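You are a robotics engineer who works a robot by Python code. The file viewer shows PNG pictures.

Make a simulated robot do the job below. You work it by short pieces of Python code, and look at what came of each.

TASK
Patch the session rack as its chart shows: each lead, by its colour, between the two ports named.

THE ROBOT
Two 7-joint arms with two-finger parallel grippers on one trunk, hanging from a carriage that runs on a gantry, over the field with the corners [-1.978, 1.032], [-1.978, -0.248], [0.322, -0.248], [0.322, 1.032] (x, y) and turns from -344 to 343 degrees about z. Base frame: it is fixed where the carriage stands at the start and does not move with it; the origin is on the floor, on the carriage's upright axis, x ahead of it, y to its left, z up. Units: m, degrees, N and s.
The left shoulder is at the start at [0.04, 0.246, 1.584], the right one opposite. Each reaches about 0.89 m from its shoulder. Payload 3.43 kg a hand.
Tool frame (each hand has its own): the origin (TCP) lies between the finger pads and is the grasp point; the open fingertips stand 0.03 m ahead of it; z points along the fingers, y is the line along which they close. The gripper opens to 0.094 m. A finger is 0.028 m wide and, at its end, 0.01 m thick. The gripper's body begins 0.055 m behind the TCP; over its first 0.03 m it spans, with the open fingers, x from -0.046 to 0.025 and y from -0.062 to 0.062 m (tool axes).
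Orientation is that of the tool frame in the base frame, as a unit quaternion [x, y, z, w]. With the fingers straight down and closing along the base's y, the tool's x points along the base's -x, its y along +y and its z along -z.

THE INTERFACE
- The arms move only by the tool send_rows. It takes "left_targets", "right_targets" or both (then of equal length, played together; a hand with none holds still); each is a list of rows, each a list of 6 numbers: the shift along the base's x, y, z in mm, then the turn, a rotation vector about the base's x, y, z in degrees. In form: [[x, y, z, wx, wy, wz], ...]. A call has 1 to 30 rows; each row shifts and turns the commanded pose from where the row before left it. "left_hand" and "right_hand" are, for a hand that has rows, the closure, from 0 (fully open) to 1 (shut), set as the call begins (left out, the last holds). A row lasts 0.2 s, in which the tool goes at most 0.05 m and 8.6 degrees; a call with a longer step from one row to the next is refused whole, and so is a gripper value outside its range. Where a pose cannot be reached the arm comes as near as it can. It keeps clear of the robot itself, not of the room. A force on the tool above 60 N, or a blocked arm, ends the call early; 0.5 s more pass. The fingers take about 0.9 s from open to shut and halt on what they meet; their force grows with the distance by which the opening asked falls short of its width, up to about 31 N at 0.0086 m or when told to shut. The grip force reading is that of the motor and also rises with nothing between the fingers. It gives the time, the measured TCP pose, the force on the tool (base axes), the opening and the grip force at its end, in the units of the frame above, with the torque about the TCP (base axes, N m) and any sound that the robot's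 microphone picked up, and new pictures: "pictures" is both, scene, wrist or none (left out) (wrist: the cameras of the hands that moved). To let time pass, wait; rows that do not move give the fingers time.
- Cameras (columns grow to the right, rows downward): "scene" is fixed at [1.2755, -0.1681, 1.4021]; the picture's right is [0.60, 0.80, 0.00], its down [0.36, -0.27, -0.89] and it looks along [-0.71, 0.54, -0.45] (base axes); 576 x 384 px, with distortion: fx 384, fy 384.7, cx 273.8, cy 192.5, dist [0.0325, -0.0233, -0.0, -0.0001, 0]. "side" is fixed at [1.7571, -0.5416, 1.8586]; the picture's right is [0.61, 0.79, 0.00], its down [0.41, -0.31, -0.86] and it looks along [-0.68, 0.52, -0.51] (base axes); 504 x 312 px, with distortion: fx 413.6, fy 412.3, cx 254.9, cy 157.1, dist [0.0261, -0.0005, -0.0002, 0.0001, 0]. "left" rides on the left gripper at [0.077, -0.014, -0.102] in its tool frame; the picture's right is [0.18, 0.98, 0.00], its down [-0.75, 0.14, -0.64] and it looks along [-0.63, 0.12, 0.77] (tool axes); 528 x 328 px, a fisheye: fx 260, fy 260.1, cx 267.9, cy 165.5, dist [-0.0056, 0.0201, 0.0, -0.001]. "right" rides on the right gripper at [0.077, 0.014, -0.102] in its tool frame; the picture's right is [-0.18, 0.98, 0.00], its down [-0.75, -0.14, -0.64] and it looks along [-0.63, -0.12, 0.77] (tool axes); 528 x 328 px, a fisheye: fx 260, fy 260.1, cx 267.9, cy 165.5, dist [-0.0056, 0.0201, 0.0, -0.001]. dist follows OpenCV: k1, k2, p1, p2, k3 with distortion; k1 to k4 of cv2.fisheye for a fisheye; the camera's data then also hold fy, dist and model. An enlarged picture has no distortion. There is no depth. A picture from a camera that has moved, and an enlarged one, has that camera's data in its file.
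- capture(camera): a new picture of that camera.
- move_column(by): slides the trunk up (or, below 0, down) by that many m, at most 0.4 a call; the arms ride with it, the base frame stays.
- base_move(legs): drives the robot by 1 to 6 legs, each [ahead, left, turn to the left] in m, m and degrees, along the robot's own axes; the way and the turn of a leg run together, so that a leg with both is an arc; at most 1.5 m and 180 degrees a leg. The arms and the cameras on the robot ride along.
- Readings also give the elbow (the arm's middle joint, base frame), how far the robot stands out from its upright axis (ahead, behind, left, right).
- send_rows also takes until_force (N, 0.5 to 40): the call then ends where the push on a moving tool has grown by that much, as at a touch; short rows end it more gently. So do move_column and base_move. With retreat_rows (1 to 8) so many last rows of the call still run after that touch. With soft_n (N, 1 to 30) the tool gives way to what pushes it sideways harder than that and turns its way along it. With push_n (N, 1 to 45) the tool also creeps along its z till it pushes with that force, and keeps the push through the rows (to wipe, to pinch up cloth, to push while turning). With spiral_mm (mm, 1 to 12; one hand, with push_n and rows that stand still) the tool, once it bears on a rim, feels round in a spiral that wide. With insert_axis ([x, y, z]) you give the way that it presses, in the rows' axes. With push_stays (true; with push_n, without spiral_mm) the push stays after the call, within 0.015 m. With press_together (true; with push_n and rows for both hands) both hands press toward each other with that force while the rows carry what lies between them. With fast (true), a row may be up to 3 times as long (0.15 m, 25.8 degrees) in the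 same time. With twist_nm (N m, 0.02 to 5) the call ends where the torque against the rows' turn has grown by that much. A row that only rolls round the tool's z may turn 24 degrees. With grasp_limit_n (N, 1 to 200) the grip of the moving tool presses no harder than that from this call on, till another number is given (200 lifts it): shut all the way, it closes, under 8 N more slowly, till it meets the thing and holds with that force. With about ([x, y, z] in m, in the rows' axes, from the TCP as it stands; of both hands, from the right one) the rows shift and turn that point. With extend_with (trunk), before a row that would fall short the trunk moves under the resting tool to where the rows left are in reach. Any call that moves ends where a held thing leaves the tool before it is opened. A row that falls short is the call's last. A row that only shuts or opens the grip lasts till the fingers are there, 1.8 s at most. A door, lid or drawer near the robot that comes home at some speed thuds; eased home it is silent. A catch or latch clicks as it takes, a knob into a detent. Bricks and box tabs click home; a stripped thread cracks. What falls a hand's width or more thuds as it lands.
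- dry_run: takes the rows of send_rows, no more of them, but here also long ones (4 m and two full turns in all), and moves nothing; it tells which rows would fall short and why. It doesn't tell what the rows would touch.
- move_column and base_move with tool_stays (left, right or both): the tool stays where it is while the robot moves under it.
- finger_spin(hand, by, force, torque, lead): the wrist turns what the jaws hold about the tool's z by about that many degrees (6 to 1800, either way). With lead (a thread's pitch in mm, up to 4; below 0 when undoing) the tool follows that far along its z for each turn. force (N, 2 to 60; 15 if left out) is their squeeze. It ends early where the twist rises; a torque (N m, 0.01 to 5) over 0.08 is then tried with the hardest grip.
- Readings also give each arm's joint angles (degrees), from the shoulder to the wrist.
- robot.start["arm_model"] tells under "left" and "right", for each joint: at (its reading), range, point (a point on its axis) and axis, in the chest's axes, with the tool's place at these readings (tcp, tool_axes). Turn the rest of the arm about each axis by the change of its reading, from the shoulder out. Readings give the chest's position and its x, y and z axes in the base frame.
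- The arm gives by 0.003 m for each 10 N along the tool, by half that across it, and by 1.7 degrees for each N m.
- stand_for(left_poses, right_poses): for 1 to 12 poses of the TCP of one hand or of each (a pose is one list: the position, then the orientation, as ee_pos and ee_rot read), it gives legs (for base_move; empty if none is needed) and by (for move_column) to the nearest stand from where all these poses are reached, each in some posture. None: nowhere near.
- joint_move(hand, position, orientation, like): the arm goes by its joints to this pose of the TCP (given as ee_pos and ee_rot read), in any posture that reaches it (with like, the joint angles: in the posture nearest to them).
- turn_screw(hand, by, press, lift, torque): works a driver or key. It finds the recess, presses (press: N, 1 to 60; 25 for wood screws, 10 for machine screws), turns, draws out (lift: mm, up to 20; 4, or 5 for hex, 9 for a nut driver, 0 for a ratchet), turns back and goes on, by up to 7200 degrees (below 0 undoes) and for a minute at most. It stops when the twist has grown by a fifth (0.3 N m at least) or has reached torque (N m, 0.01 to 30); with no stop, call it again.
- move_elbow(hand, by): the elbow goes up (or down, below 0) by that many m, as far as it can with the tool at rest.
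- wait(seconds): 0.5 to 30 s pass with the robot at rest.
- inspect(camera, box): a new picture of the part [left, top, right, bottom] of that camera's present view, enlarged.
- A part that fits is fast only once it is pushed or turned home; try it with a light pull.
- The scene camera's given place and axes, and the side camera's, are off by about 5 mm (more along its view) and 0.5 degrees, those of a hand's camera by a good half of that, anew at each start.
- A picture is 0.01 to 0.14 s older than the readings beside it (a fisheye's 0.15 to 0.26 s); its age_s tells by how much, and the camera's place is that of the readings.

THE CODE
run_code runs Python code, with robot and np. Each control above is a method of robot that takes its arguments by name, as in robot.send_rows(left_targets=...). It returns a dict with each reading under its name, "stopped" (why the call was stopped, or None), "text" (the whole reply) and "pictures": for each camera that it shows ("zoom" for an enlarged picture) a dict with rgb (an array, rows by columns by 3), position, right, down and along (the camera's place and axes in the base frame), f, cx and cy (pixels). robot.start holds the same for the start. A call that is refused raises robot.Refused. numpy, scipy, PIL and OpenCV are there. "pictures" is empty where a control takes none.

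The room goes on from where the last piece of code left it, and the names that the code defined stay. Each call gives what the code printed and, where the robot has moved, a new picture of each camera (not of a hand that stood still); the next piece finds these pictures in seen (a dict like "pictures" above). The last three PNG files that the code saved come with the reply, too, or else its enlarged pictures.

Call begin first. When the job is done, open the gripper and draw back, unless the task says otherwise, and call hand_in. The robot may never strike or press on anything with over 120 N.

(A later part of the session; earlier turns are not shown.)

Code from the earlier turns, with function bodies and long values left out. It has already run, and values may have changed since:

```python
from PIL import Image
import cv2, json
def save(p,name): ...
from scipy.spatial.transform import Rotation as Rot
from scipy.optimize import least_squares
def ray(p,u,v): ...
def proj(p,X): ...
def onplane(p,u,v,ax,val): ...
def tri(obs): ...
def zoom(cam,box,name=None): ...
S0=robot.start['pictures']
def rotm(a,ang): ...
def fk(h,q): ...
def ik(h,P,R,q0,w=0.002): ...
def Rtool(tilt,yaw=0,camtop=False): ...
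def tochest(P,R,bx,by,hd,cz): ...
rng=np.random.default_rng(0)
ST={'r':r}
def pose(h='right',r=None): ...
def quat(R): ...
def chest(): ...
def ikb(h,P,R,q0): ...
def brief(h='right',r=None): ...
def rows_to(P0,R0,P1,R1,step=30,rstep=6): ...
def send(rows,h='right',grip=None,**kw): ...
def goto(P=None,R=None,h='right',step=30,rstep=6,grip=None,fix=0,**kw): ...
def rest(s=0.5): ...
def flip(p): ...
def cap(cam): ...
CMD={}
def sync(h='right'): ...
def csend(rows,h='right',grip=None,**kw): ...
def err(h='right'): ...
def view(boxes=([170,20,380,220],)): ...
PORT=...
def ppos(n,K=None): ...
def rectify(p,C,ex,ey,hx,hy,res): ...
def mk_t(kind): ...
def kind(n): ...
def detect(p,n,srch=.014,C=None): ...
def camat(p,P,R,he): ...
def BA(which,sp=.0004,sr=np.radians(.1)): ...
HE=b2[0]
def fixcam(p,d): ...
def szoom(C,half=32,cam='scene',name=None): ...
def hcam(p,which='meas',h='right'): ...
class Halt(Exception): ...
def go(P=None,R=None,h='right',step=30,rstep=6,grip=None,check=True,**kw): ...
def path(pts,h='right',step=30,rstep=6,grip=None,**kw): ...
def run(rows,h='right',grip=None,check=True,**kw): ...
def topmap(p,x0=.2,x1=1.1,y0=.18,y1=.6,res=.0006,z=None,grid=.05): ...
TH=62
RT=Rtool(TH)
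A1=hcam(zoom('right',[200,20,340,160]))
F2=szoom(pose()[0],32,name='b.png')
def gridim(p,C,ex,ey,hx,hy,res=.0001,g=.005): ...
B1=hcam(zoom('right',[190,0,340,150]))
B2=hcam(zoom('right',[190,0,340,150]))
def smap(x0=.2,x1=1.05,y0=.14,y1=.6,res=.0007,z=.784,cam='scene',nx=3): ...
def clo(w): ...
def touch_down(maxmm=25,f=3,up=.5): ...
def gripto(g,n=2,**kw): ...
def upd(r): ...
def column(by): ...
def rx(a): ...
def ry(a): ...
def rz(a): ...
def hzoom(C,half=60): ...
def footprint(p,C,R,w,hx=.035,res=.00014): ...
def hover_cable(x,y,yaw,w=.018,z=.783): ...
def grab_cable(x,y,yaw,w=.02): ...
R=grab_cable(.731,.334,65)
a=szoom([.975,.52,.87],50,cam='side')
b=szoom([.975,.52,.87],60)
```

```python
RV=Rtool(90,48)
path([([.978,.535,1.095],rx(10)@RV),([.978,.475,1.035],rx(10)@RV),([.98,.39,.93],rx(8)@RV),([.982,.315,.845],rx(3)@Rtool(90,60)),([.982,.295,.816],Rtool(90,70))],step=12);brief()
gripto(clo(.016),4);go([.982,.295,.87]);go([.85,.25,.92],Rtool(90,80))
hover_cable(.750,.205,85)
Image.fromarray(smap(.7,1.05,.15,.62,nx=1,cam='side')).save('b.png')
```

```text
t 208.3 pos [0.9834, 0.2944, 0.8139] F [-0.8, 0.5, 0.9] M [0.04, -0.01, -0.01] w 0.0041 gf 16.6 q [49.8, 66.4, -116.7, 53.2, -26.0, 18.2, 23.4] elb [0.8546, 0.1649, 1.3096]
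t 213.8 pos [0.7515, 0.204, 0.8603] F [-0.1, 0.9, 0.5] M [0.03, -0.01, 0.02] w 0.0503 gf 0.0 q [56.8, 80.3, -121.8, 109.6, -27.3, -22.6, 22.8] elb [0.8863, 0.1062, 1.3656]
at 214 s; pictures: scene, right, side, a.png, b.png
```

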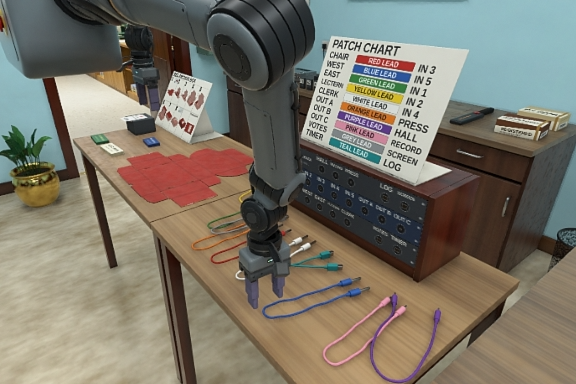

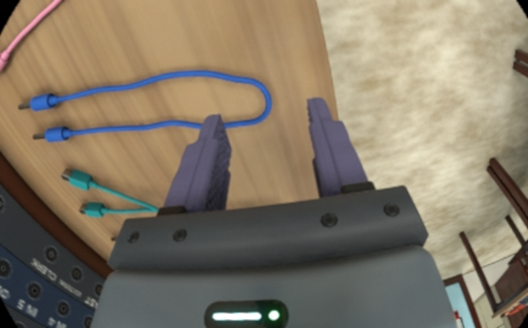

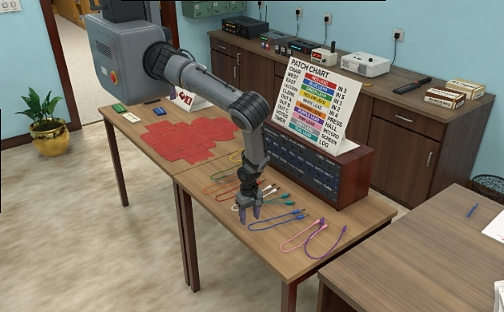

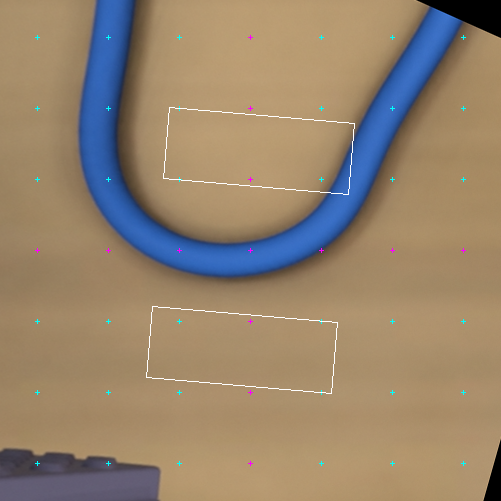

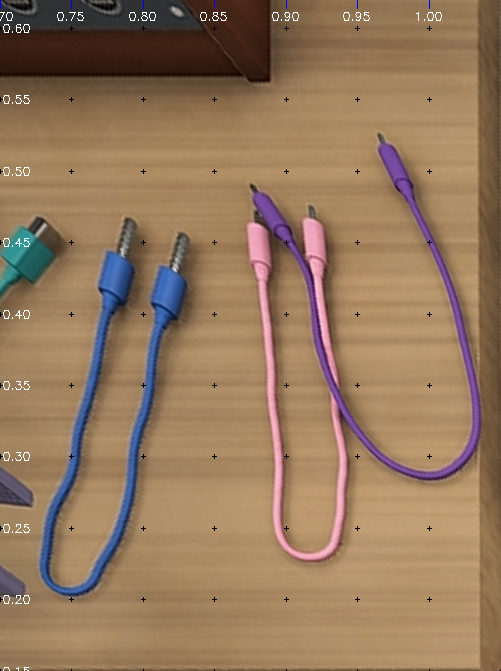

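```python
R=grab_cable(.7475,.207,82,w=.028)
path([([.75,.225,.87],R),([.77,.32,.98],R)],step=12);column(.12);go([.78,.38,1.12],R,step=12);brief()
go([.28,.40,1.12],Rtool(90,75),step=20);rest(1);brief()
upd(robot.move_column(by=-0.10,tool_stays='right'));sync()
a=szoom([.28,.42,.87],50,cam='side');b=szoom([.28,.42,.87],60);save(a,'a.png');save(b,'b.png')
```

```text
STOPPED: stopped in row 8 (right hand): the force on the tool changed by as much as was asked; the 
touch 0.8104
t 220.9 pos [0.7489, 0.2056, 0.8103] F [0.1, -0.6, -0.4] M [-0.01, 0.0, 0.0] w 0.0044 gf 16.8 q [50.9, 72.2, -122.0, 100.7, -21.1, -20.9, 26.5] elb [0.872, 0.1343, 1.3288]
t 229.0 pos [0.7797, 0.3803, 1.1238] F [-0.3, 0.2, -0.6] M [0.01, -0.01, 0.01] w 0.004 gf 16.0 q [77.7, 77.6, -104.3, 102.7, -64.8, -8.2, 32.3] elb [0.8814, 0.1466, 1.5134]
t 235.8 pos [0.2806, 0.4003, 1.1221] F [0.5, 0.0, -0.4] M [0.01, 0.01, 0.01] w 0.004 gf 16.7 q [80.6, 4.1, -107.4, 89.8, -72.0, -9.2, 101.0] elb [0.5505, 0.3795, 1.4795]
at 239 s; pictures: scene, right, left, side, a.png, b.png
```

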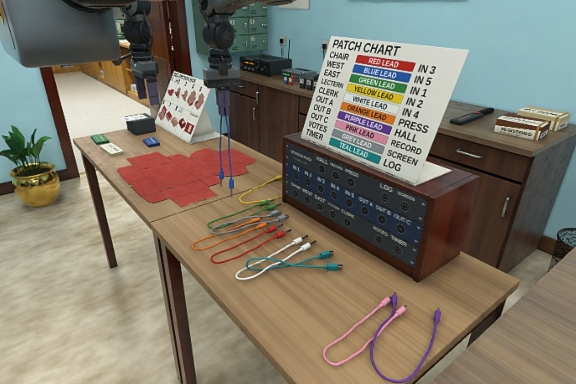

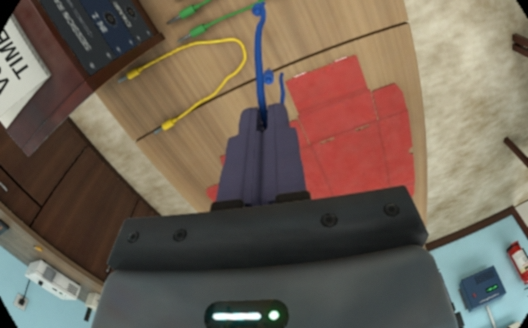

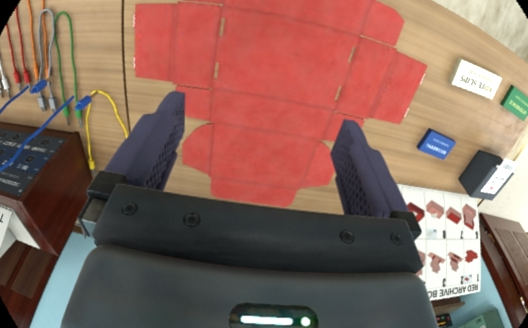

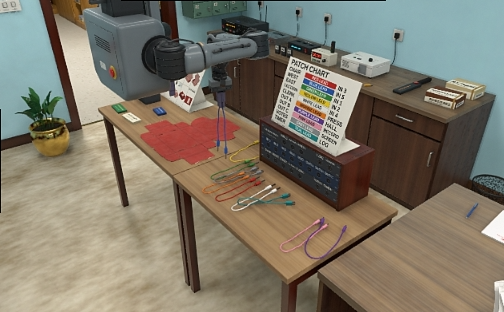

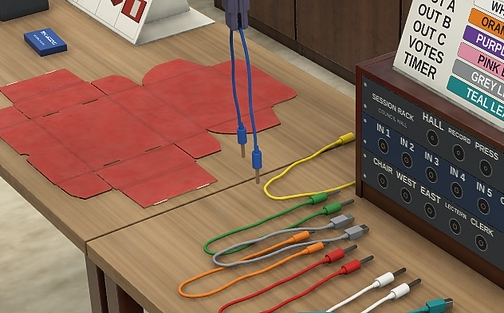

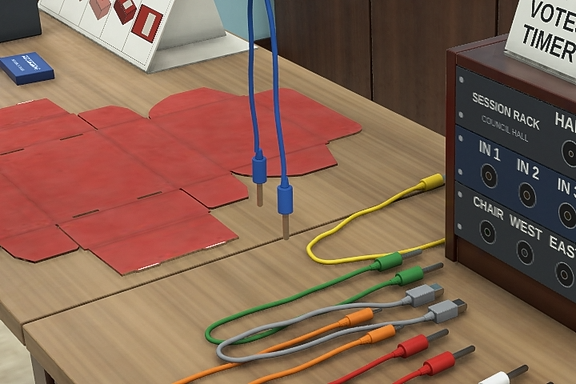

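```python
RV=Rtool(90,60)
go([.268,.425,1.11],RV,step=10);rest(1)
path([([.268,.425,1.085],RV),([.268,.365,1.03],RV),([.268,.285,.93],RV),([.268,.22,.845],Rtool(90,70)),([.268,.20,.817],Rtool(90,75))],step=12);brief()
gripto(clo(.016),4);go([.268,.20,.87]);go([.32,.27,.95],Rtool(90,30));go([.40,.33,.98],Rtool(85,0),grip=0);rest();brief()
p=hcam(cap('right'));Image.fromarray(np.hstack([smap(.15,.55,.15,.62,nx=1,cam='side'),topmap(p,.15,.55,.15,.62,.0007,.784)])).save('a.png')
```

```text
t 252.4 pos [0.266, 0.1978, 0.8174] F [-0.4, 0.2, 0.0] M [0.0, 0.02, 0.01] w 0.004 gf 16.3 q [53.3, -5.8, -125.8, 82.3, -54.2, -32.2, 105.2] elb [0.4933, 0.3014, 1.2313]
t 259.1 pos [0.399, 0.3302, 0.9792] F [0.1, 0.1, -0.2] M [-0.02, 0.0, -0.03] w 0.0941 gf 0.0 q [57.7, 27.7, -92.1, 111.3, -82.9, -37.5, 172.2] elb [0.6858, 0.3099, 1.2756]
at 259 s; pictures: scene, right, side, a.png
```

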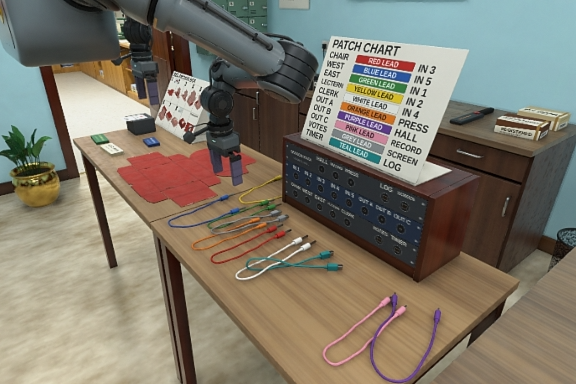

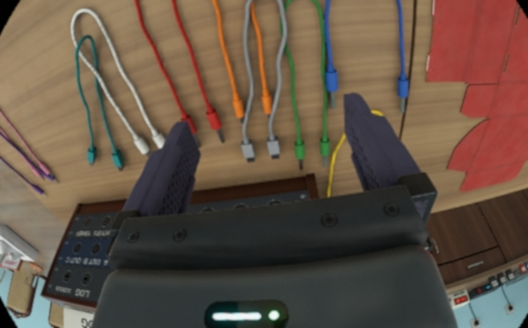

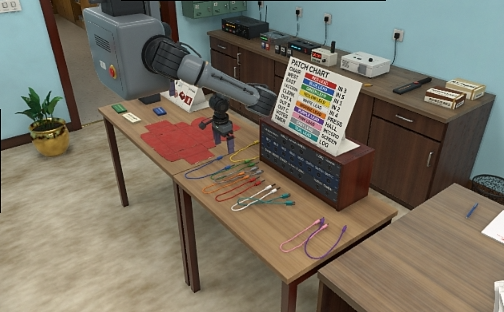

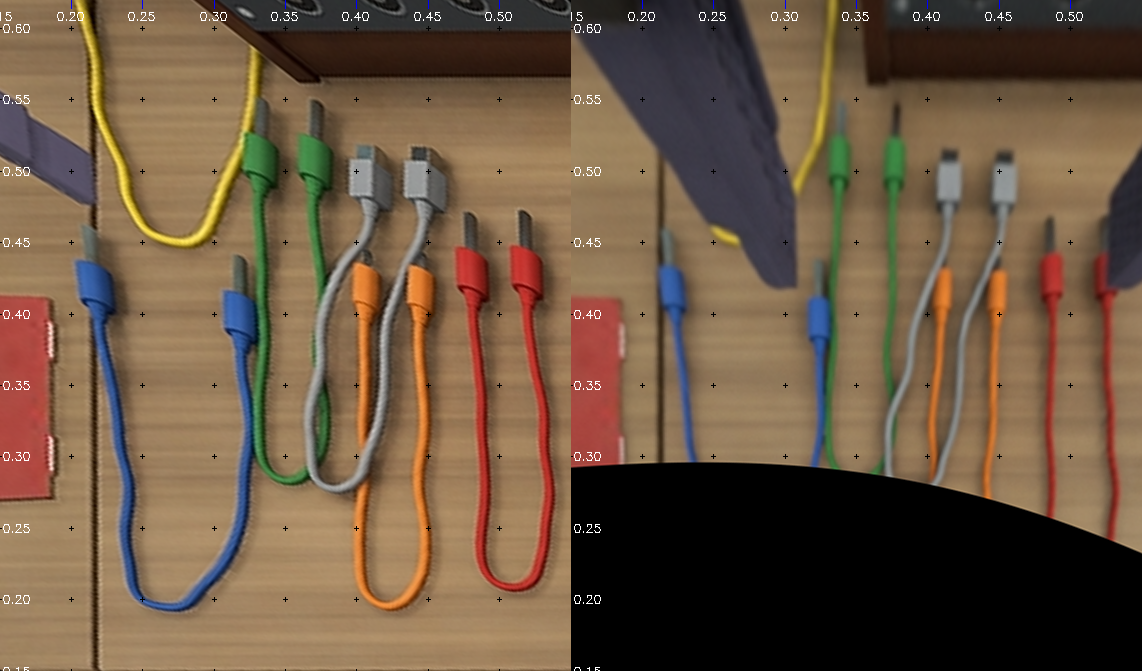

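```python
from scipy.optimize import minimize
from scipy.ndimage import map_coordinates
KIND=dict(red='big',blue='big',green='big',yellow='big',white='big',orange='small',purple='small',pink='small',grey='usb',teal='usb')
DIM=dict(big=dict(w=.015,h=.015,pin=.030,rp=.003175),small=dict(w=.012,h=.012,pin=.014,rp=.00175),usb=dict(w=.016,h=.013,pin=.012))
def circ(r,s,n=24):
    t=np.linspace(0,2*np.pi,n,endpoint=False);return np.c_[r*np.cos(t),np.full(n,s),r*np.sin(t)]
def rect(w,h,s,c=.0005):
    return np.array([[a*(w/2-i*c),s,b*(h/2-(1-i)*c)] for a in(1,-1) for b in(1,-1) for i in(0,1)])
def parts(k):
    D=DIM[k];rel=np.r_[circ(.0045,-.026),circ(.003,-.036)]
    if k=='usb':
        return [np.r_[rect(D['w'],D['h'],-.0004),rect(D['w'],D['h'],-.0256)],rel,np.r_[rect(.0118,.0078,0),rect(.0118,.0078,.0108),rect(.0105,.0065,.012)]]
    r=D['w']/2;rp=D['rp'];L=D['pin']
    return [np.r_[circ(r-.001,0),circ(r,-.001),circ(r,-.025),circ(r-.001,-.026)],rel,np.r_[circ(rp,0),circ(rp,L-rp),circ(rp*.7,L-.3*rp),circ(rp*.3,L)]]
def plugR(v): return rz(v[3])@rx(v[4])@ry(v[5])
def hulls(p,k,F,Rp):
    return [cv2.convexHull(proj(p,F+q@Rp.T).astype(np.float32))[:,0] for q in parts(k)]
def samples(h,n):
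    h=np.r_[h,h[:1]].astype(float);d=np.diff(h,axis=0);L=np.hypot(*d.T);cs=np.r_[0,np.cumsum(L)]
    s=(np.arange(n)+.5)/n*cs[-1];i=np.clip(np.searchsorted(cs,s)-1,0,len(L)-1);P=h[i]+d[i]*((s-cs[i])/L[i])[:,None]
    N=np.c_[d[i,1],-d[i,0]]/L[i][:,None]
    if np.mean(np.sum((P-h.mean(0))*N,1))<0:N=-N
    return P,N
REF=dict(red=(190,35,35),blue=(45,95,190),green=(60,140,60),yellow=(235,205,40),white=(225,225,220),orange=(240,130,40),purple=(110,50,165),pink=(240,145,180),grey=(145,150,150),teal=(30,135,135))
def probmap(p,col):
    im=p['rgb'].astype(np.float32)+3;S=im.sum(2);n=im/S[...,None];ref=np.array(REF[col],float)+3;d=np.linalg.norm(n-ref/ref.sum(),axis=2)
    sg=dict(white=.07,grey=.07,pink=.075,orange=.11,yellow=.1,purple=.11).get(col,.17)
    pr=1/(1+(d/sg)**6)
    if col in('white','grey','pink'):pr*=np.clip((S/ref.sum()-.3)/.2,0,1)
    return pr.astype(np.float32)
def fitplug(ims,col,v0,sig,nrand=500,show=None):
    k=KIND[col];v0=np.array(v0,float);sig=np.array(sig,float);fr=sig>0
    PM=[probmap(p,col) for p in ims];px=[p['f']/np.linalg.norm(p['position']-v0[:3])/1000 for p in ims]
    def score(u,M,off,pw):
        v=v0.copy();v[fr]+=u*sig[fr];Rp=plugR(v);t=0
        for p,m,s in zip(ims,M,px):
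            hs=hulls(p,k,v[:3],Rp)
            for j,n in((0,80),(1,30)):
                P,N=samples(hs[j],n);a=P-N*off*s;b=P+N*off*s
                t+=np.sum(map_coordinates(m,[a[:,1],a[:,0]],order=1)-map_coordinates(m,[b[:,1],b[:,0]],order=1))
        return -t/110+pw*np.sum(u**2)
    M1=[cv2.GaussianBlur(m,(0,0),1.0*s) for m,s in zip(PM,px)];M2=[cv2.GaussianBlur(m,(0,0),max(.7,.25*s)) for m,s in zip(PM,px)]
    U=rng.normal(size=(nrand,fr.sum()));U[0]=0;sc_=[score(u,M1,1.5,.003) for u in U]
    def nm(u,M,off,st,it):return minimize(score,u,args=(M,off,.003),method='Nelder-Mead',options=dict(initial_simplex=np.r_[[u],u+np.eye(len(u))*st],xatol=.003,fatol=1e-4,maxfev=it))
    best=min([nm(U[i],M1,1.5,.3,150) for i in np.argsort(sc_)[:3]],key=lambda s:s.fun)
    s=nm(best.x,M2,.45,.1,400);v=v0.copy();v[fr]+=s.x*sig[fr]
    return v,-s.fun
def overlay(p,col,F,Rp,half=.04,out=400,marks=()):
    C=F+Rp[:,1]*-.003;uv=proj(p,C);s=p['f']/np.linalg.norm(p['position']-C)*half;z=out/2/s
    A=np.array([[z,0,out/2-z*uv[0]],[0,z,out/2-z*uv[1]]])
    if p['down'][2]>0.3: A=np.array([[-z,0,out/2+z*uv[0]],[0,-z,out/2+z*uv[1]]])
    im=cv2.warpAffine(p['rgb'],A,(out,out),flags=cv2.INTER_CUBIC)
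    for h in hulls(p,KIND[col],F,Rp):
        P,_=samples(h,44)
        for q in P@A[:,:2].T+A[:,2]: cv2.circle(im,(int(round(q[0]*16)),int(round(q[1]*16))),12,(0,255,0) if col not in('green','teal') else (255,0,255),-1,cv2.LINE_AA,4)
    for X in marks:
        q=A[:,:2]@proj(p,X)+A[:,2];cv2.drawMarker(im,(int(round(q[0])),int(round(q[1]))),(255,255,0),0,9)
    return im
FWD=.0275;ZG=.8131
def grasp_pose(v):
    a=rz(v[3])[:,1];P=v[:3]-a*FWD;P[2]=ZG;return P,Rtool(TH,np.degrees(0)+v[3])
PL={}
def look(col,xc,yc,yaw,free=False,dz=.035,use_scene=True):
    k=KIND[col];a=rz(yaw)[:,1];v=np.r_[np.array([xc,yc,.78+DIM[k]['h']/2])+a*.013,yaw,0,0]
    P,R=grasp_pose(v);go(P+[0,0,dz],R,grip=clo(.06));rest()
    ims=[hzoom(v[:3]-a*.005,55)];sp=szoom(v[:3],32)
    if free: v,s=fitplug(ims+[sp],col,v,[.004,.004,.003,8,6,10 if k=='usb' else 0],900)
    else: v,s=fitplug(ims,col,v,[.005,.005,0,8,0,0])
    PL.update(col=col,v=v,ims=ims+[sp]);print(col,'front',v,'score %.2f'%s,'err',err()[0],'q',ST['r']['right_joint angles'])
    Image.fromarray(np.hstack([overlay(p,col,v[:3],plugR(v)) for p in PL['ims']]+[footprint(ims[0],v[:3]-rz(v[3])[:,1]*.018,Rtool(90,v[3]),DIM[k]['w']+.009,.036,.00018)[:400,:400]])).save('a.png')
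    return v
go([.55,.36,.95],RT);go([.68,.40,.90],Rtool(TH,-30));v=look('teal',.728,.437,-42)
```

```text
teal front [  0.7394   0.4503   0.7865 -41.7508   0.       0.    ] score 0.23 err [-0.8976 -1.1244  1.1   ] q [46.6, 55.3, -99.1, 88.0, -28.1, -46.7, 149.6]
Traceback (most recent call last):
  File "code32", line 73, in <module>
    go([.55,.36,.95],RT);go([.68,.40,.90],Rtool(TH,-30));v=look('teal',.728,.437,-42)
                                                           ~~~~^^^^^^^^^^^^^^^^^^^^^^
  File "code32", line 71, in look
    Image.fromarray(np.hstack([overlay(p,col,v[:3],plugR(v)) for p in PL['ims']]+[footprint(ims[0],v[:3]-rz(v[3])[:,1]*.018,Rtool(90,v[3]),DIM[k]['w']+.009,.036,.00018)[:400,:400]])).save('a.png')
                    ~~~~~~~~~^^^^^^^^^^^^^^^^^^^^^^^^^^^^^^^^^^^^^^^^^^^^^^^^^^^^^^^^^^^^^^^^^^^^^^^^^^^^^^^^^^^^^^^^^^^^^^^^^^^^^^^^^^^^^^^^^^^^^^^^^^^^^^^^^^^^^^^^^^^^^^^^^^^^^^^^
ValueError: all the input array dimensions except for the concatenation axis must match exactly, but along dimension 0, the array at index 0 has size 400 and the array at index 2 has size 399
at 264 s; pictures: scene, right, side, 318_zoom.png, 319_zoom.png
```

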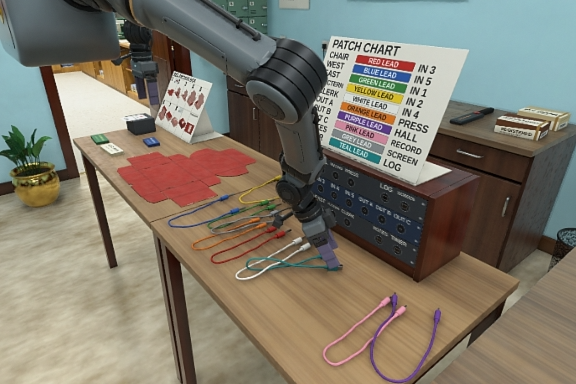

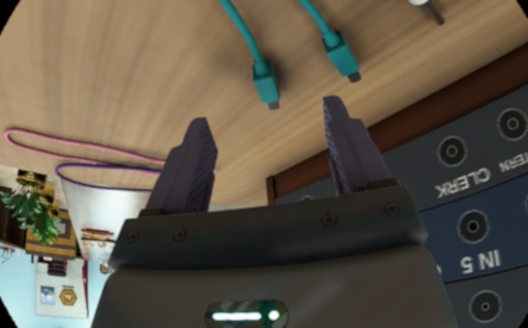

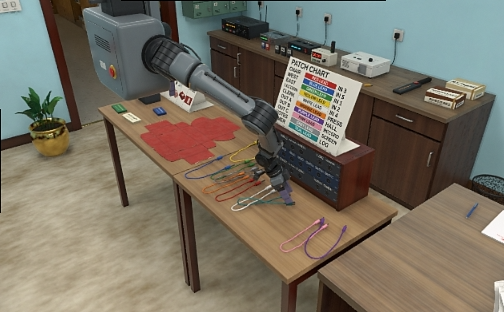

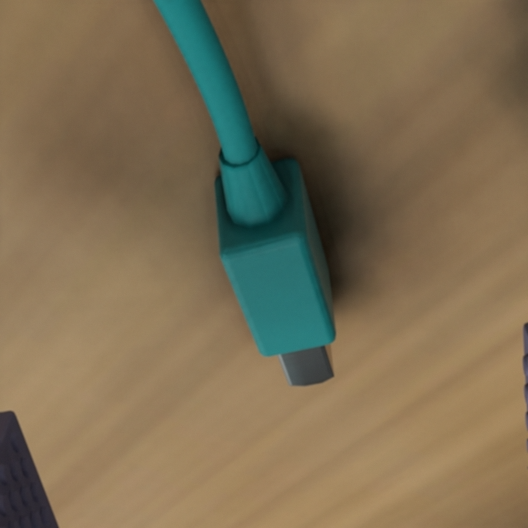

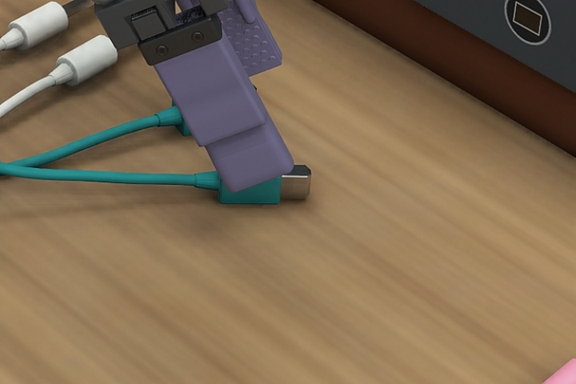

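```python
def hcat(ims):
    H=max(i.shape[0] for i in ims);return np.hstack([np.pad(i,((0,H-i.shape[0]),(0,0),(0,0))) for i in ims])
ims=PL['ims'];pm=probmap(ims[0],'teal')
for hh in(.012,.013,.014):
    DIM['usb']['h']=hh;v,s=fitplug(ims[:1],'teal',[.739,.45,.788,-42,0,90],[.004,.004,0,6,0,0]);print(hh,v,s)
DIM['usb']['h']=.012;v,s=fitplug(ims[:1],'teal',[.739,.45,.788,-42,0,90],[.004,.004,0,6,0,0])
Image.fromarray(hcat([overlay(p,'teal',v[:3],plugR(v),.03,500) for p in ims]+[np.dstack([(pm*255).astype(np.uint8)]*3)])).save('a.png')
```

```text
0.012 [  0.7344   0.4496   0.788  -38.9263   0.      90.    ] 0.46017238727580156
0.013 [  0.7341   0.4498   0.788  -38.7453   0.      90.    ] 0.378962345861144
0.014 [  0.7352   0.4489   0.788  -40.6163   0.      90.    ] 0.23398632816530995
at 264 s; pictures: a.png
```

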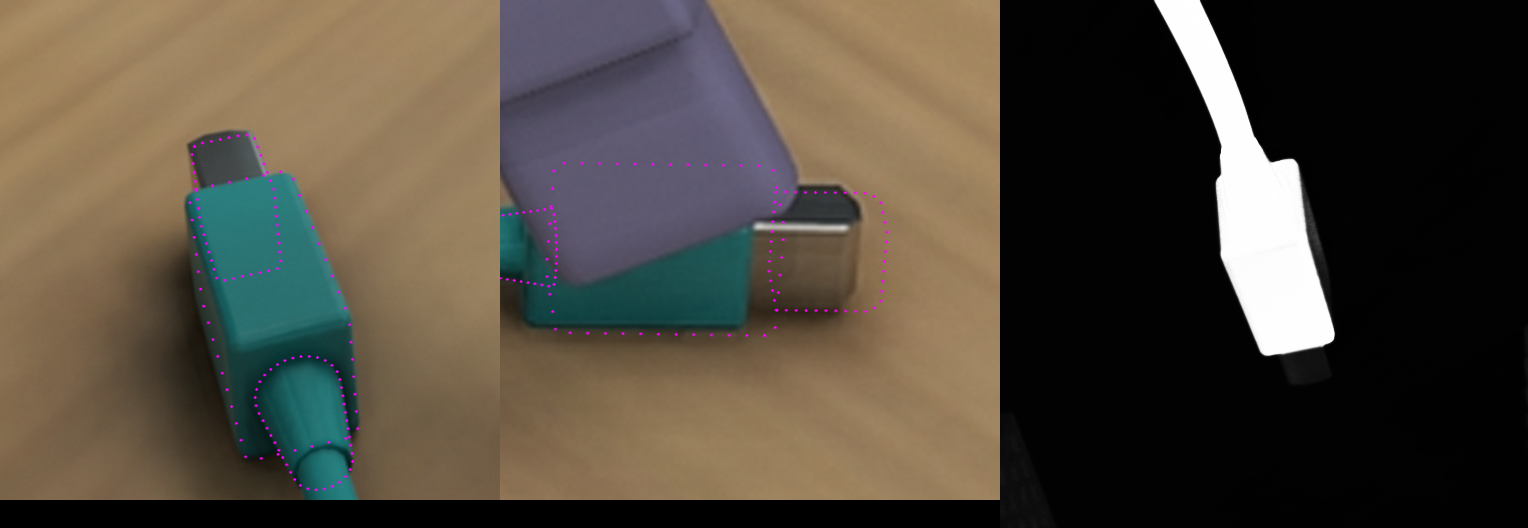

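```python
def inside(h,P):
    h=h.astype(float);d=np.roll(h,-1,0)-h;c=d[None,:,0]*(P[:,None,1]-h[None,:,1])-d[None,:,1]*(P[:,None,0]-h[None,:,0]);return (c>0).all(1)|(c<0).all(1)
def samp3(im,P): return cv2.remap(im,P[:,0].astype(np.float32)[None],P[:,1].astype(np.float32)[None],cv2.INTER_LINEAR)[0]
def fitplug(ims,col,v0,sig,nrand=500,frame=None,pw=.003):
    k=KIND[col];v0=np.array(v0,float);sig=np.array(sig,float);fr=sig>0
    fo,fR=frame or (np.zeros(3),np.eye(3))
    PM=[probmap(p,col) for p in ims];px=[p['f']/np.linalg.norm(p['position']-(fo+fR@v0[:3]))/1000 for p in ims]
    LI=[cv2.GaussianBlur(np.sqrt(p['rgb'].astype(np.float32)),(0,0),max(.7,.2*s)) for p,s in zip(ims,px)]
    def score(u,M,off,ew):
        v=v0.copy();v[fr]+=u*sig[fr];Rp=fR@plugR(v);F=fo+fR@v[:3];t=0
        for p,m,s,li in zip(ims,M,px,LI):
            hs=hulls(p,k,F,Rp)
            for j,n in((0,80),(1,30),(2,50))[:3 if ew else 2]:
                P,N=samples(hs[j],n);a=P-N*off*s;b=P+N*off*s
                if j<2:t+=np.sum(samp3(m,a)-samp3(m,b))
                if ew:
                    e=np.tanh(np.linalg.norm(samp3(li,a)-samp3(li,b),axis=1)/4)
                    if j==2:e=e*~inside(hs[0],P)
                    t+=ew*np.sum(e)
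        return -t/110+pw*np.sum(u**2)
    M1=[cv2.GaussianBlur(m,(0,0),1.0*s) for m,s in zip(PM,px)];M2=[cv2.GaussianBlur(m,(0,0),max(.7,.25*s)) for m,s in zip(PM,px)]
    U=rng.normal(size=(nrand,fr.sum()));U[0]=0;sc_=[score(u,M1,1.5,0) for u in U]
    def nm(u,M,off,ew,st,it):return minimize(score,u,args=(M,off,ew),method='Nelder-Mead',options=dict(initial_simplex=np.r_[[u],u+np.eye(len(u))*st],xatol=.003,fatol=1e-4,maxfev=it))
    best=min([nm(U[i],M1,1.5,0,.3,200) for i in np.argsort(sc_)[:3]],key=lambda s:s.fun)
    s=min([nm(best.x+rng.normal(size=fr.sum())*.12*(i>0),M2,.4,1.,.1,350) for i in range(4)],key=lambda s:s.fun);v=v0.copy();v[fr]+=s.x*sig[fr]
    return v,-s.fun
out=[]
for col,v0 in(('red',[.522,.438,.7875,0,0,0]),('white',[.579,.456,.7875,0,0,0])):
    for ii,sg in(([A1],[.003,.003,0,4,0,0]),([F2],[.003,.003,0,4,0,0]),([A1,F2],[.003,.003,.002,4,3,0])):
        v,s=fitplug(ii,col,v0,sg,300);print(col,len(ii),v,round(s,2))
    out+=[overlay(p,col,v[:3],plugR(v)) for p in(A1,F2)]
v,s=fitplug([B1],'red',[.486,.438,.7875,0,0,0],[.003,.003,0,4,0,0]);print(v,s)
v,s=fitplug([B2],'red',[.522,.438,.7875,0,0,0],[.003,.003,0,4,0,0]);print(v,s)
Image.fromarray(hcat(out)).save('a.png')
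v,s=fitplug(ims,'teal',[.734,.449,.788,-40,0,90],[.003,.003,.001,4,3,5]);print(v,s)
Image.fromarray(hcat([overlay(p,'teal',v[:3],plugR(v),.03,500) for p in ims])).save('b.png')
```

```text
red 1 [0.5231 0.4373 0.7875 1.682  0.     0.    ] 1.0
red 1 [0.5226 0.4381 0.7875 1.7346 0.     0.    ] 1.04
red 2 [0.523  0.4375 0.7877 1.656  0.2239 0.    ] 1.97
white 1 [0.578  0.4549 0.7875 4.1477 0.     0.    ] 1.34
white 1 [0.5777 0.4559 0.7875 3.6589 0.     0.    ] 1.23
white 2 [ 0.578   0.4549  0.7877  3.9027 -0.3256  0.    ] 2.53
[0.4848 0.4377 0.7875 1.8288 0.     0.    ] 1.1097232801622565
[0.5239 0.4376 0.7875 1.7428 0.     0.    ] 0.977453620073769
[  0.7334   0.4492   0.7885 -38.2515  -0.0296  91.8558] 1.5744994269617394
at 264 s; pictures: a.png, b.png
```

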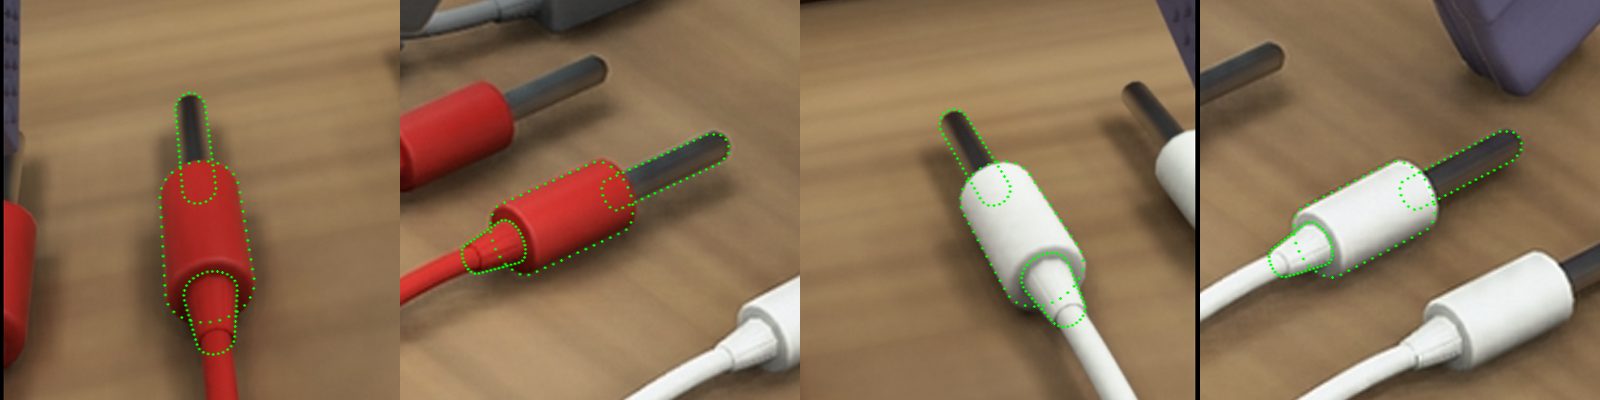

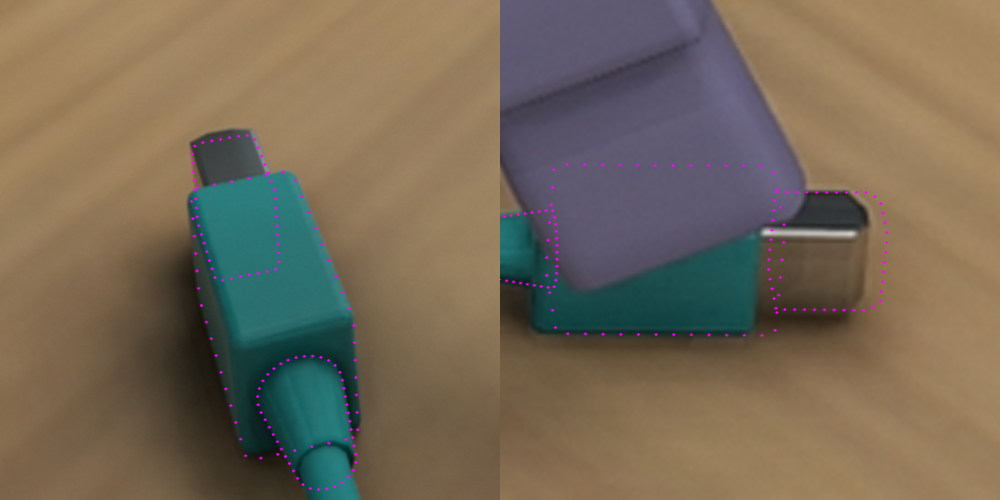

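```python
USED=set()
def locate(verbose=True,boxes=([90,40,280,230],[250,40,440,230])):
    P,R=pose();zs=[zoom('right',b) for b in boxes];ob=[]
    for k,z in enumerate(zs):
        p=camat(z,P,R,HE)
        for n in PORT:
            if n in USED or (ppos(n)-p['position'])@p['along']<.05:continue
            d=detect(p,n,.005)
            if d and d[1]>.88:ob.append((k,n,d[0]))
    if not ob:
        print('no rings');ST['loc']=(P,R);return P,R
    def un(x):return P+x[:3],Rot.from_rotvec(x[3:]).as_matrix()@R
    def f(x):
        cams=[camat(z,*un(x),HE) for z in zs]
        return np.r_[np.ravel([(proj(cams[k],ppos(n))-uv)/.2 for k,n,uv in ob]),x[:3]/.0007,x[3:]/np.radians(.12)]
    s=least_squares(f,np.zeros(6),x_scale=.001,loss='soft_l1',f_scale=2);ST['loc']=un(s.x)
    if verbose:print('loc: %d rings, vs meas'%len(ob),(s.x[:3]*1000).round(2),np.degrees(s.x[3:]).round(2),'vs cmd',((P+s.x[:3]-CMD['right'][0])*1000).round(2),'res %.2f'%(np.std(s.fun[:-6])*.2))
    return ST['loc']
def hzoom(C,half=60,loc=None):
    P,R=loc or pose();full=camat(S0['right'],P,R,HE);uv=proj(full,C)
    u=np.clip(uv[0],half,528-half);v=np.clip(uv[1],half,328-half)
    return camat(zoom('right',[u-half,v-half,u+half,v+half]),P,R,HE)
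L=locate();ims=[hzoom(v[:3],55,L),ims[1]]
for ww in(.016,.017):
    DIM['usb']['w']=ww;v,s=fitplug(ims,'teal',[.733,.449,.788,-40,0,90],[.002,.002,.001,4,2,3]);print(ww,v,s)
DIM['usb']['w']=.016;v,s=fitplug(ims,'teal',[.733,.449,.788,-40,0,90],[.002,.002,.001,4,2,3])
vg,s=fitplug([B1],'grey',[.452,.505,.786,-2,0,0],[.002,.002,0,4,0,0]);print(vg,s)
Image.fromarray(hcat([overlay(p,'teal',v[:3],plugR(v),.03,500) for p in ims]+[overlay(B1,'grey',vg[:3],plugR(vg),.03,500)])).save('b.png')
```

```text
no rings
0.016 [  0.7335   0.4485   0.7889 -39.0753   0.7608  88.4635] 1.5122200445881593
0.017 [  0.7324   0.4481   0.7889 -38.1577   0.4227  91.333 ] 1.5840355082916762
[ 0.4522  0.5005  0.786  -2.0983  0.      0.    ] 1.1088728548496942
at 264 s; pictures: b.png
```

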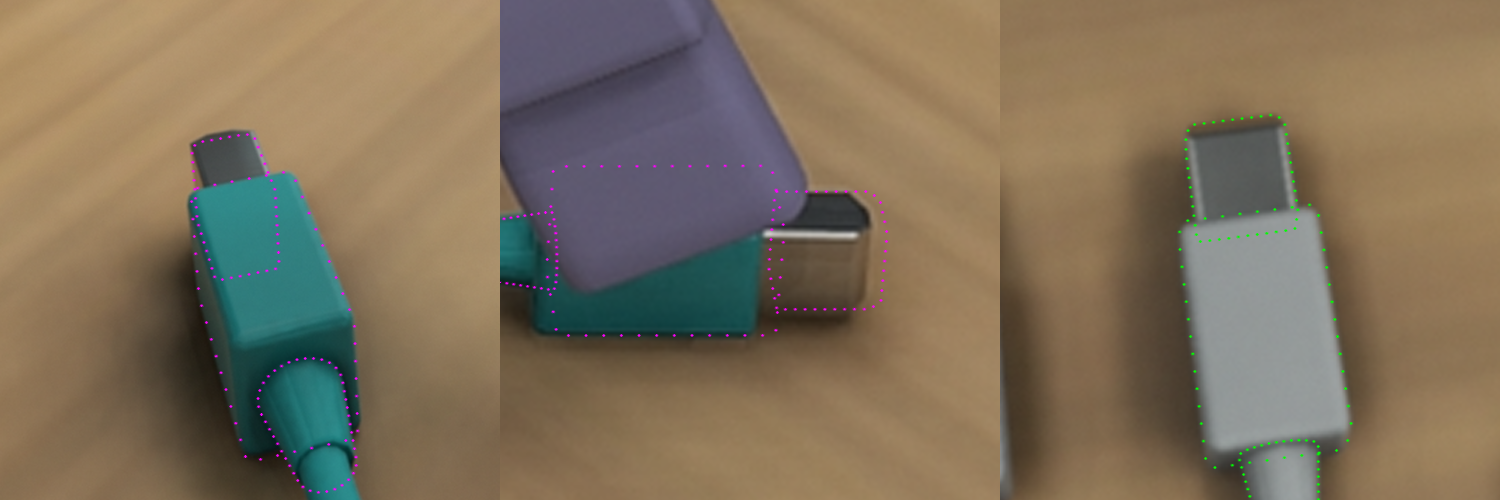

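```python
def pick(v=None,col=None,w=None,lift=.03):
    v=PL['v'] if v is None else v;col=col or PL['col'];k=KIND[col]
    wd=DIM[k]['w'] if abs(np.sin(np.radians(v[5])))<.7 else DIM[k]['h']
    P,R=grasp_pose(v);go(P+[0,0,.03],R,grip=clo(w or wd+.010),grasp_limit_n=200);gripto(None,2);go(P+[0,0,.007],R,step=12);touch_down(12,3,.6)
    if pose()[0][2]>.8155: raise Halt('touch too high')
    gripto(1,5);brief();PL['gP']=pose();PL['gw']=ST['r']['right_gripper_width']
    if abs(PL['gw']-wd)>.004: raise Halt('odd width')
    if lift: go(CMD['right'][0]+[0,0,lift],step=10)
def handframe(loc):
    # frame at the TCP whose y is the nominal plug axis
    P,R=loc;return P,R@RT.T
def inhand(roll=0,loc=None,cams=('scene',),name='a.png',v0=None):
    col=PL['col'];k=KIND[col];loc=loc or pose();fr=handframe(loc)
    hh=DIM[k]['h'] if abs(roll)<45 else DIM[k]['w']
    if v0 is None:v0=[0,FWD,-.0330+hh/2,0,0,roll]
    C=fr[0]+fr[1]@np.array(v0[:3]);ims=[hzoom(C,45,loc)]+[szoom(C,32 if c=='scene' else 26,c) for c in cams]
    v,s=fitplug(ims,col,v0,[.0005,.0015,.001,1,2,0],300,frame=fr,pw=.01);PL['h']=v;PL['hims']=ims
    F=fr[0]+fr[1]@v[:3];Rp=fr[1]@plugR(v);print('in hand',(v[:3]*1000).round(2),v[3:].round(1),'score %.2f'%s)
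    Image.fromarray(hcat([overlay(p,col,F,Rp,.04,450) for p in ims])).save(name);return v
v[:3]-=rz(v[3])[:,1]*.002;PL['v']=v;pick();rest();inhand(90)
```

```text
STOPPED: stopped in row 7 (right hand): the force on the tool changed by as much as was asked; the 
touch 0.8126
t 269.7 pos [0.7133, 0.4245, 0.8126] F [0.2, 0.1, 0.9] M [-0.03, -0.01, -0.01] w 0.0123 gf 30.8 q [44.3, 51.7, -101.8, 81.9, -19.7, -43.9, 142.5] elb [0.8033, 0.2065, 1.2737]
in hand [ -1.05  29.35 -24.4 ] [-0.  -0.5 90. ] score 1.22
at 271 s; pictures: scene, right, side, a.png
```

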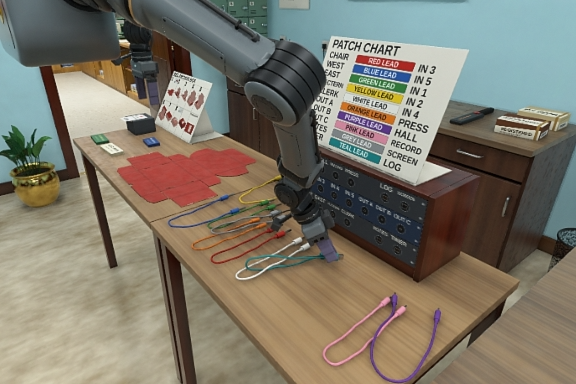

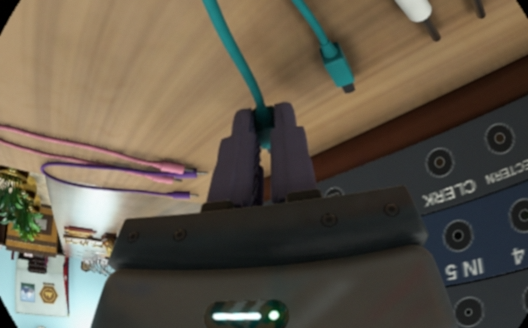

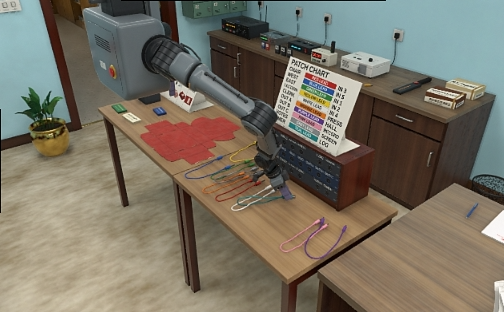

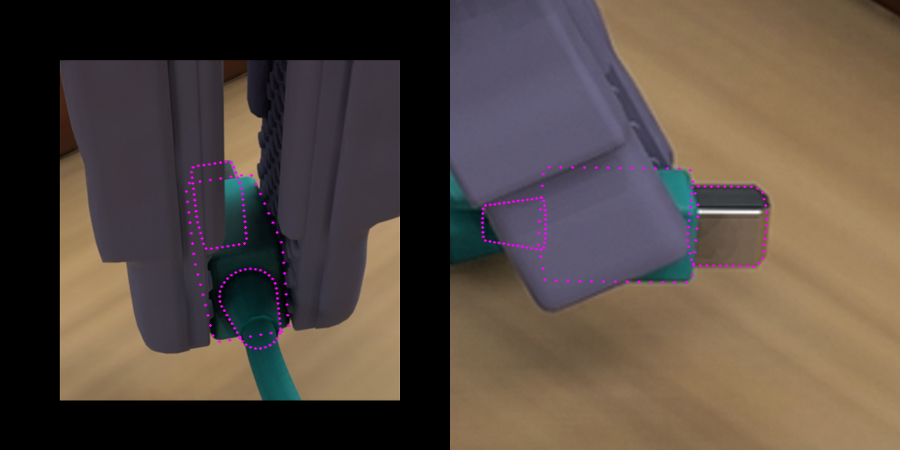

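```python
def tcp_for(x,y,yaw,z=ZG):
    a=rz(yaw)[:,1];P=np.array([x,y,0.])-a*FWD;P[2]=z;return P,Rtool(TH,yaw)
def place(x,y,yaw,up=.045):
    P,R=tcp_for(x,y,yaw);go(P+[0,0,.008],R,step=12);touch_down(14,2.5,.3)
    gripto(clo(PL['gw']+.009),4);go(CMD['right'][0]+[0,0,up],step=12)
path([tcp_for(.68,.46,-25,.87),tcp_for(.60,.48,-8,.875),tcp_for(.549,.505,3,.85)],step=12)
place(.549,.505,3);brief()
go(*tcp_for(.60,.40,0,.92),grip=clo(.06));rest()
p=hcam(cap('right'));Image.fromarray(np.hstack([smap(.45,.85,.15,.58,nx=1),topmap(p,.45,.85,.15,.58,.0007,.784)])).save('a.png')
```

```text
STOPPED: stopped in row 8 (right hand): the force on the tool changed by as much as was asked; the 
touch 0.8136
t 281.3 pos [0.5502, 0.4774, 0.8594] F [-0.6, 1.1, 0.5] M [-0.01, 0.02, -0.01] w 0.0208 gf 0.0 q [53.2, 44.5, -106.0, 89.0, -17.3, -38.0, 110.6] elb [0.7714, 0.2535, 1.2835]
at 283 s; pictures: scene, right, side, a.png
```

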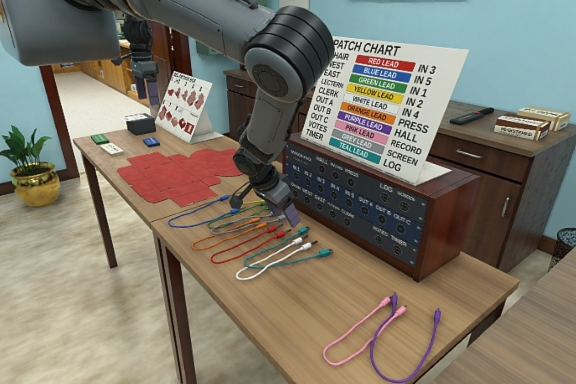

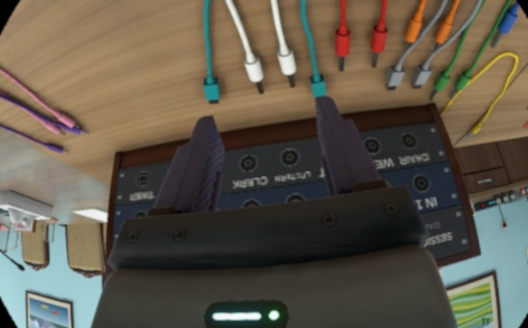

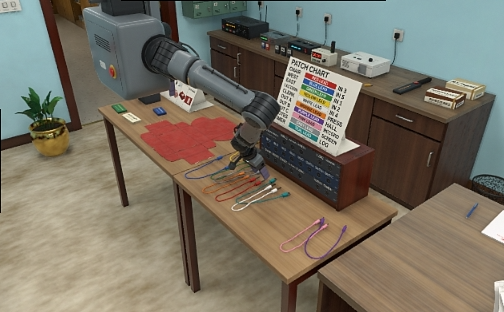

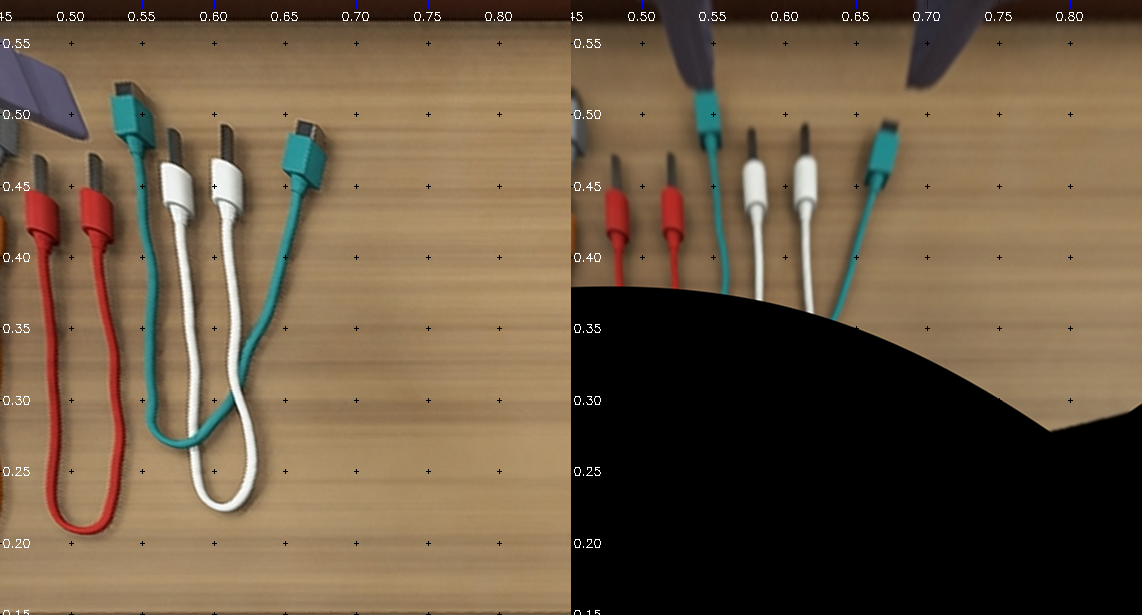

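```python
def look(col,xc,yc,yaw,roll=0,free=False,dz=.035,cam='scene',wide=.005):
    k=KIND[col];a=rz(yaw)[:,1];hh=DIM[k]['h'] if abs(roll)<45 else DIM[k]['w'];v=np.r_[np.array([xc,yc,.78+hh/2])+a*.013,yaw,0,roll]
    P,R=grasp_pose(v);go(P+[0,0,.09]-a*.02,R,grip=clo(.06));sp=szoom(v[:3],32 if cam=='scene' else 26,cam)
    go(P+[0,0,dz],R);rest()
    Pm,Rm=pose();ims=[hzoom(v[:3]-a*.005,55,((Pm+CMD['right'][0])/2,Rm)),sp]
    v,s=fitplug(ims,col,v,[wide,wide,.003 if free else .0006,8,6 if free else .7,(10 if free else 0) if k=='usb' else 0],700)
    PL.update(col=col,v=v,ims=ims);print(col,'front',v,'score %.2f'%s,'err',err()[0].round(1),'q',ST['r']['right_joint angles'])
    Image.fromarray(hcat([overlay(p,col,v[:3],plugR(v)) for p in ims]+[footprint(ims[0],v[:3]-rz(v[3])[:,1]*.018,Rtool(90,v[3]),DIM[k]['w']+.010,.036,.00018)])).save('a.png')
    return v,s
DIM['usb'].update(w=.0163,h=.0123)
v,s=look('white',.615,.449,0)
if s>1.6:
    pick();rest();inhand(name='b.png')
```

```text
white front [ 0.6133  0.4591  0.7876  0.5746 -0.231   0.    ] score 2.65 err [ 0.3 -0.8 -0. ] q [51.7, 52.8, -111.2, 92.8, -8.3, -36.5, 108.0]
STOPPED: stopped in row 7 (right hand): the force on the tool changed by as much as was asked; the 
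touch 0.8134
t 291.3 pos [0.6139, 0.4304, 0.8134] F [0.5, 0.5, 0.8] M [0.02, 0.02, 0.02] w 0.0136 gf 31.4 q [48.1, 49.0, -111.4, 86.1, -4.4, -34.1, 106.2] elb [0.7909, 0.2214, 1.2744]
in hand [ -1.3   26.24 -24.78] [0.5 1.8 0. ] score 0.78
at 293 s; pictures: scene, right, side, a.png, b.png
```

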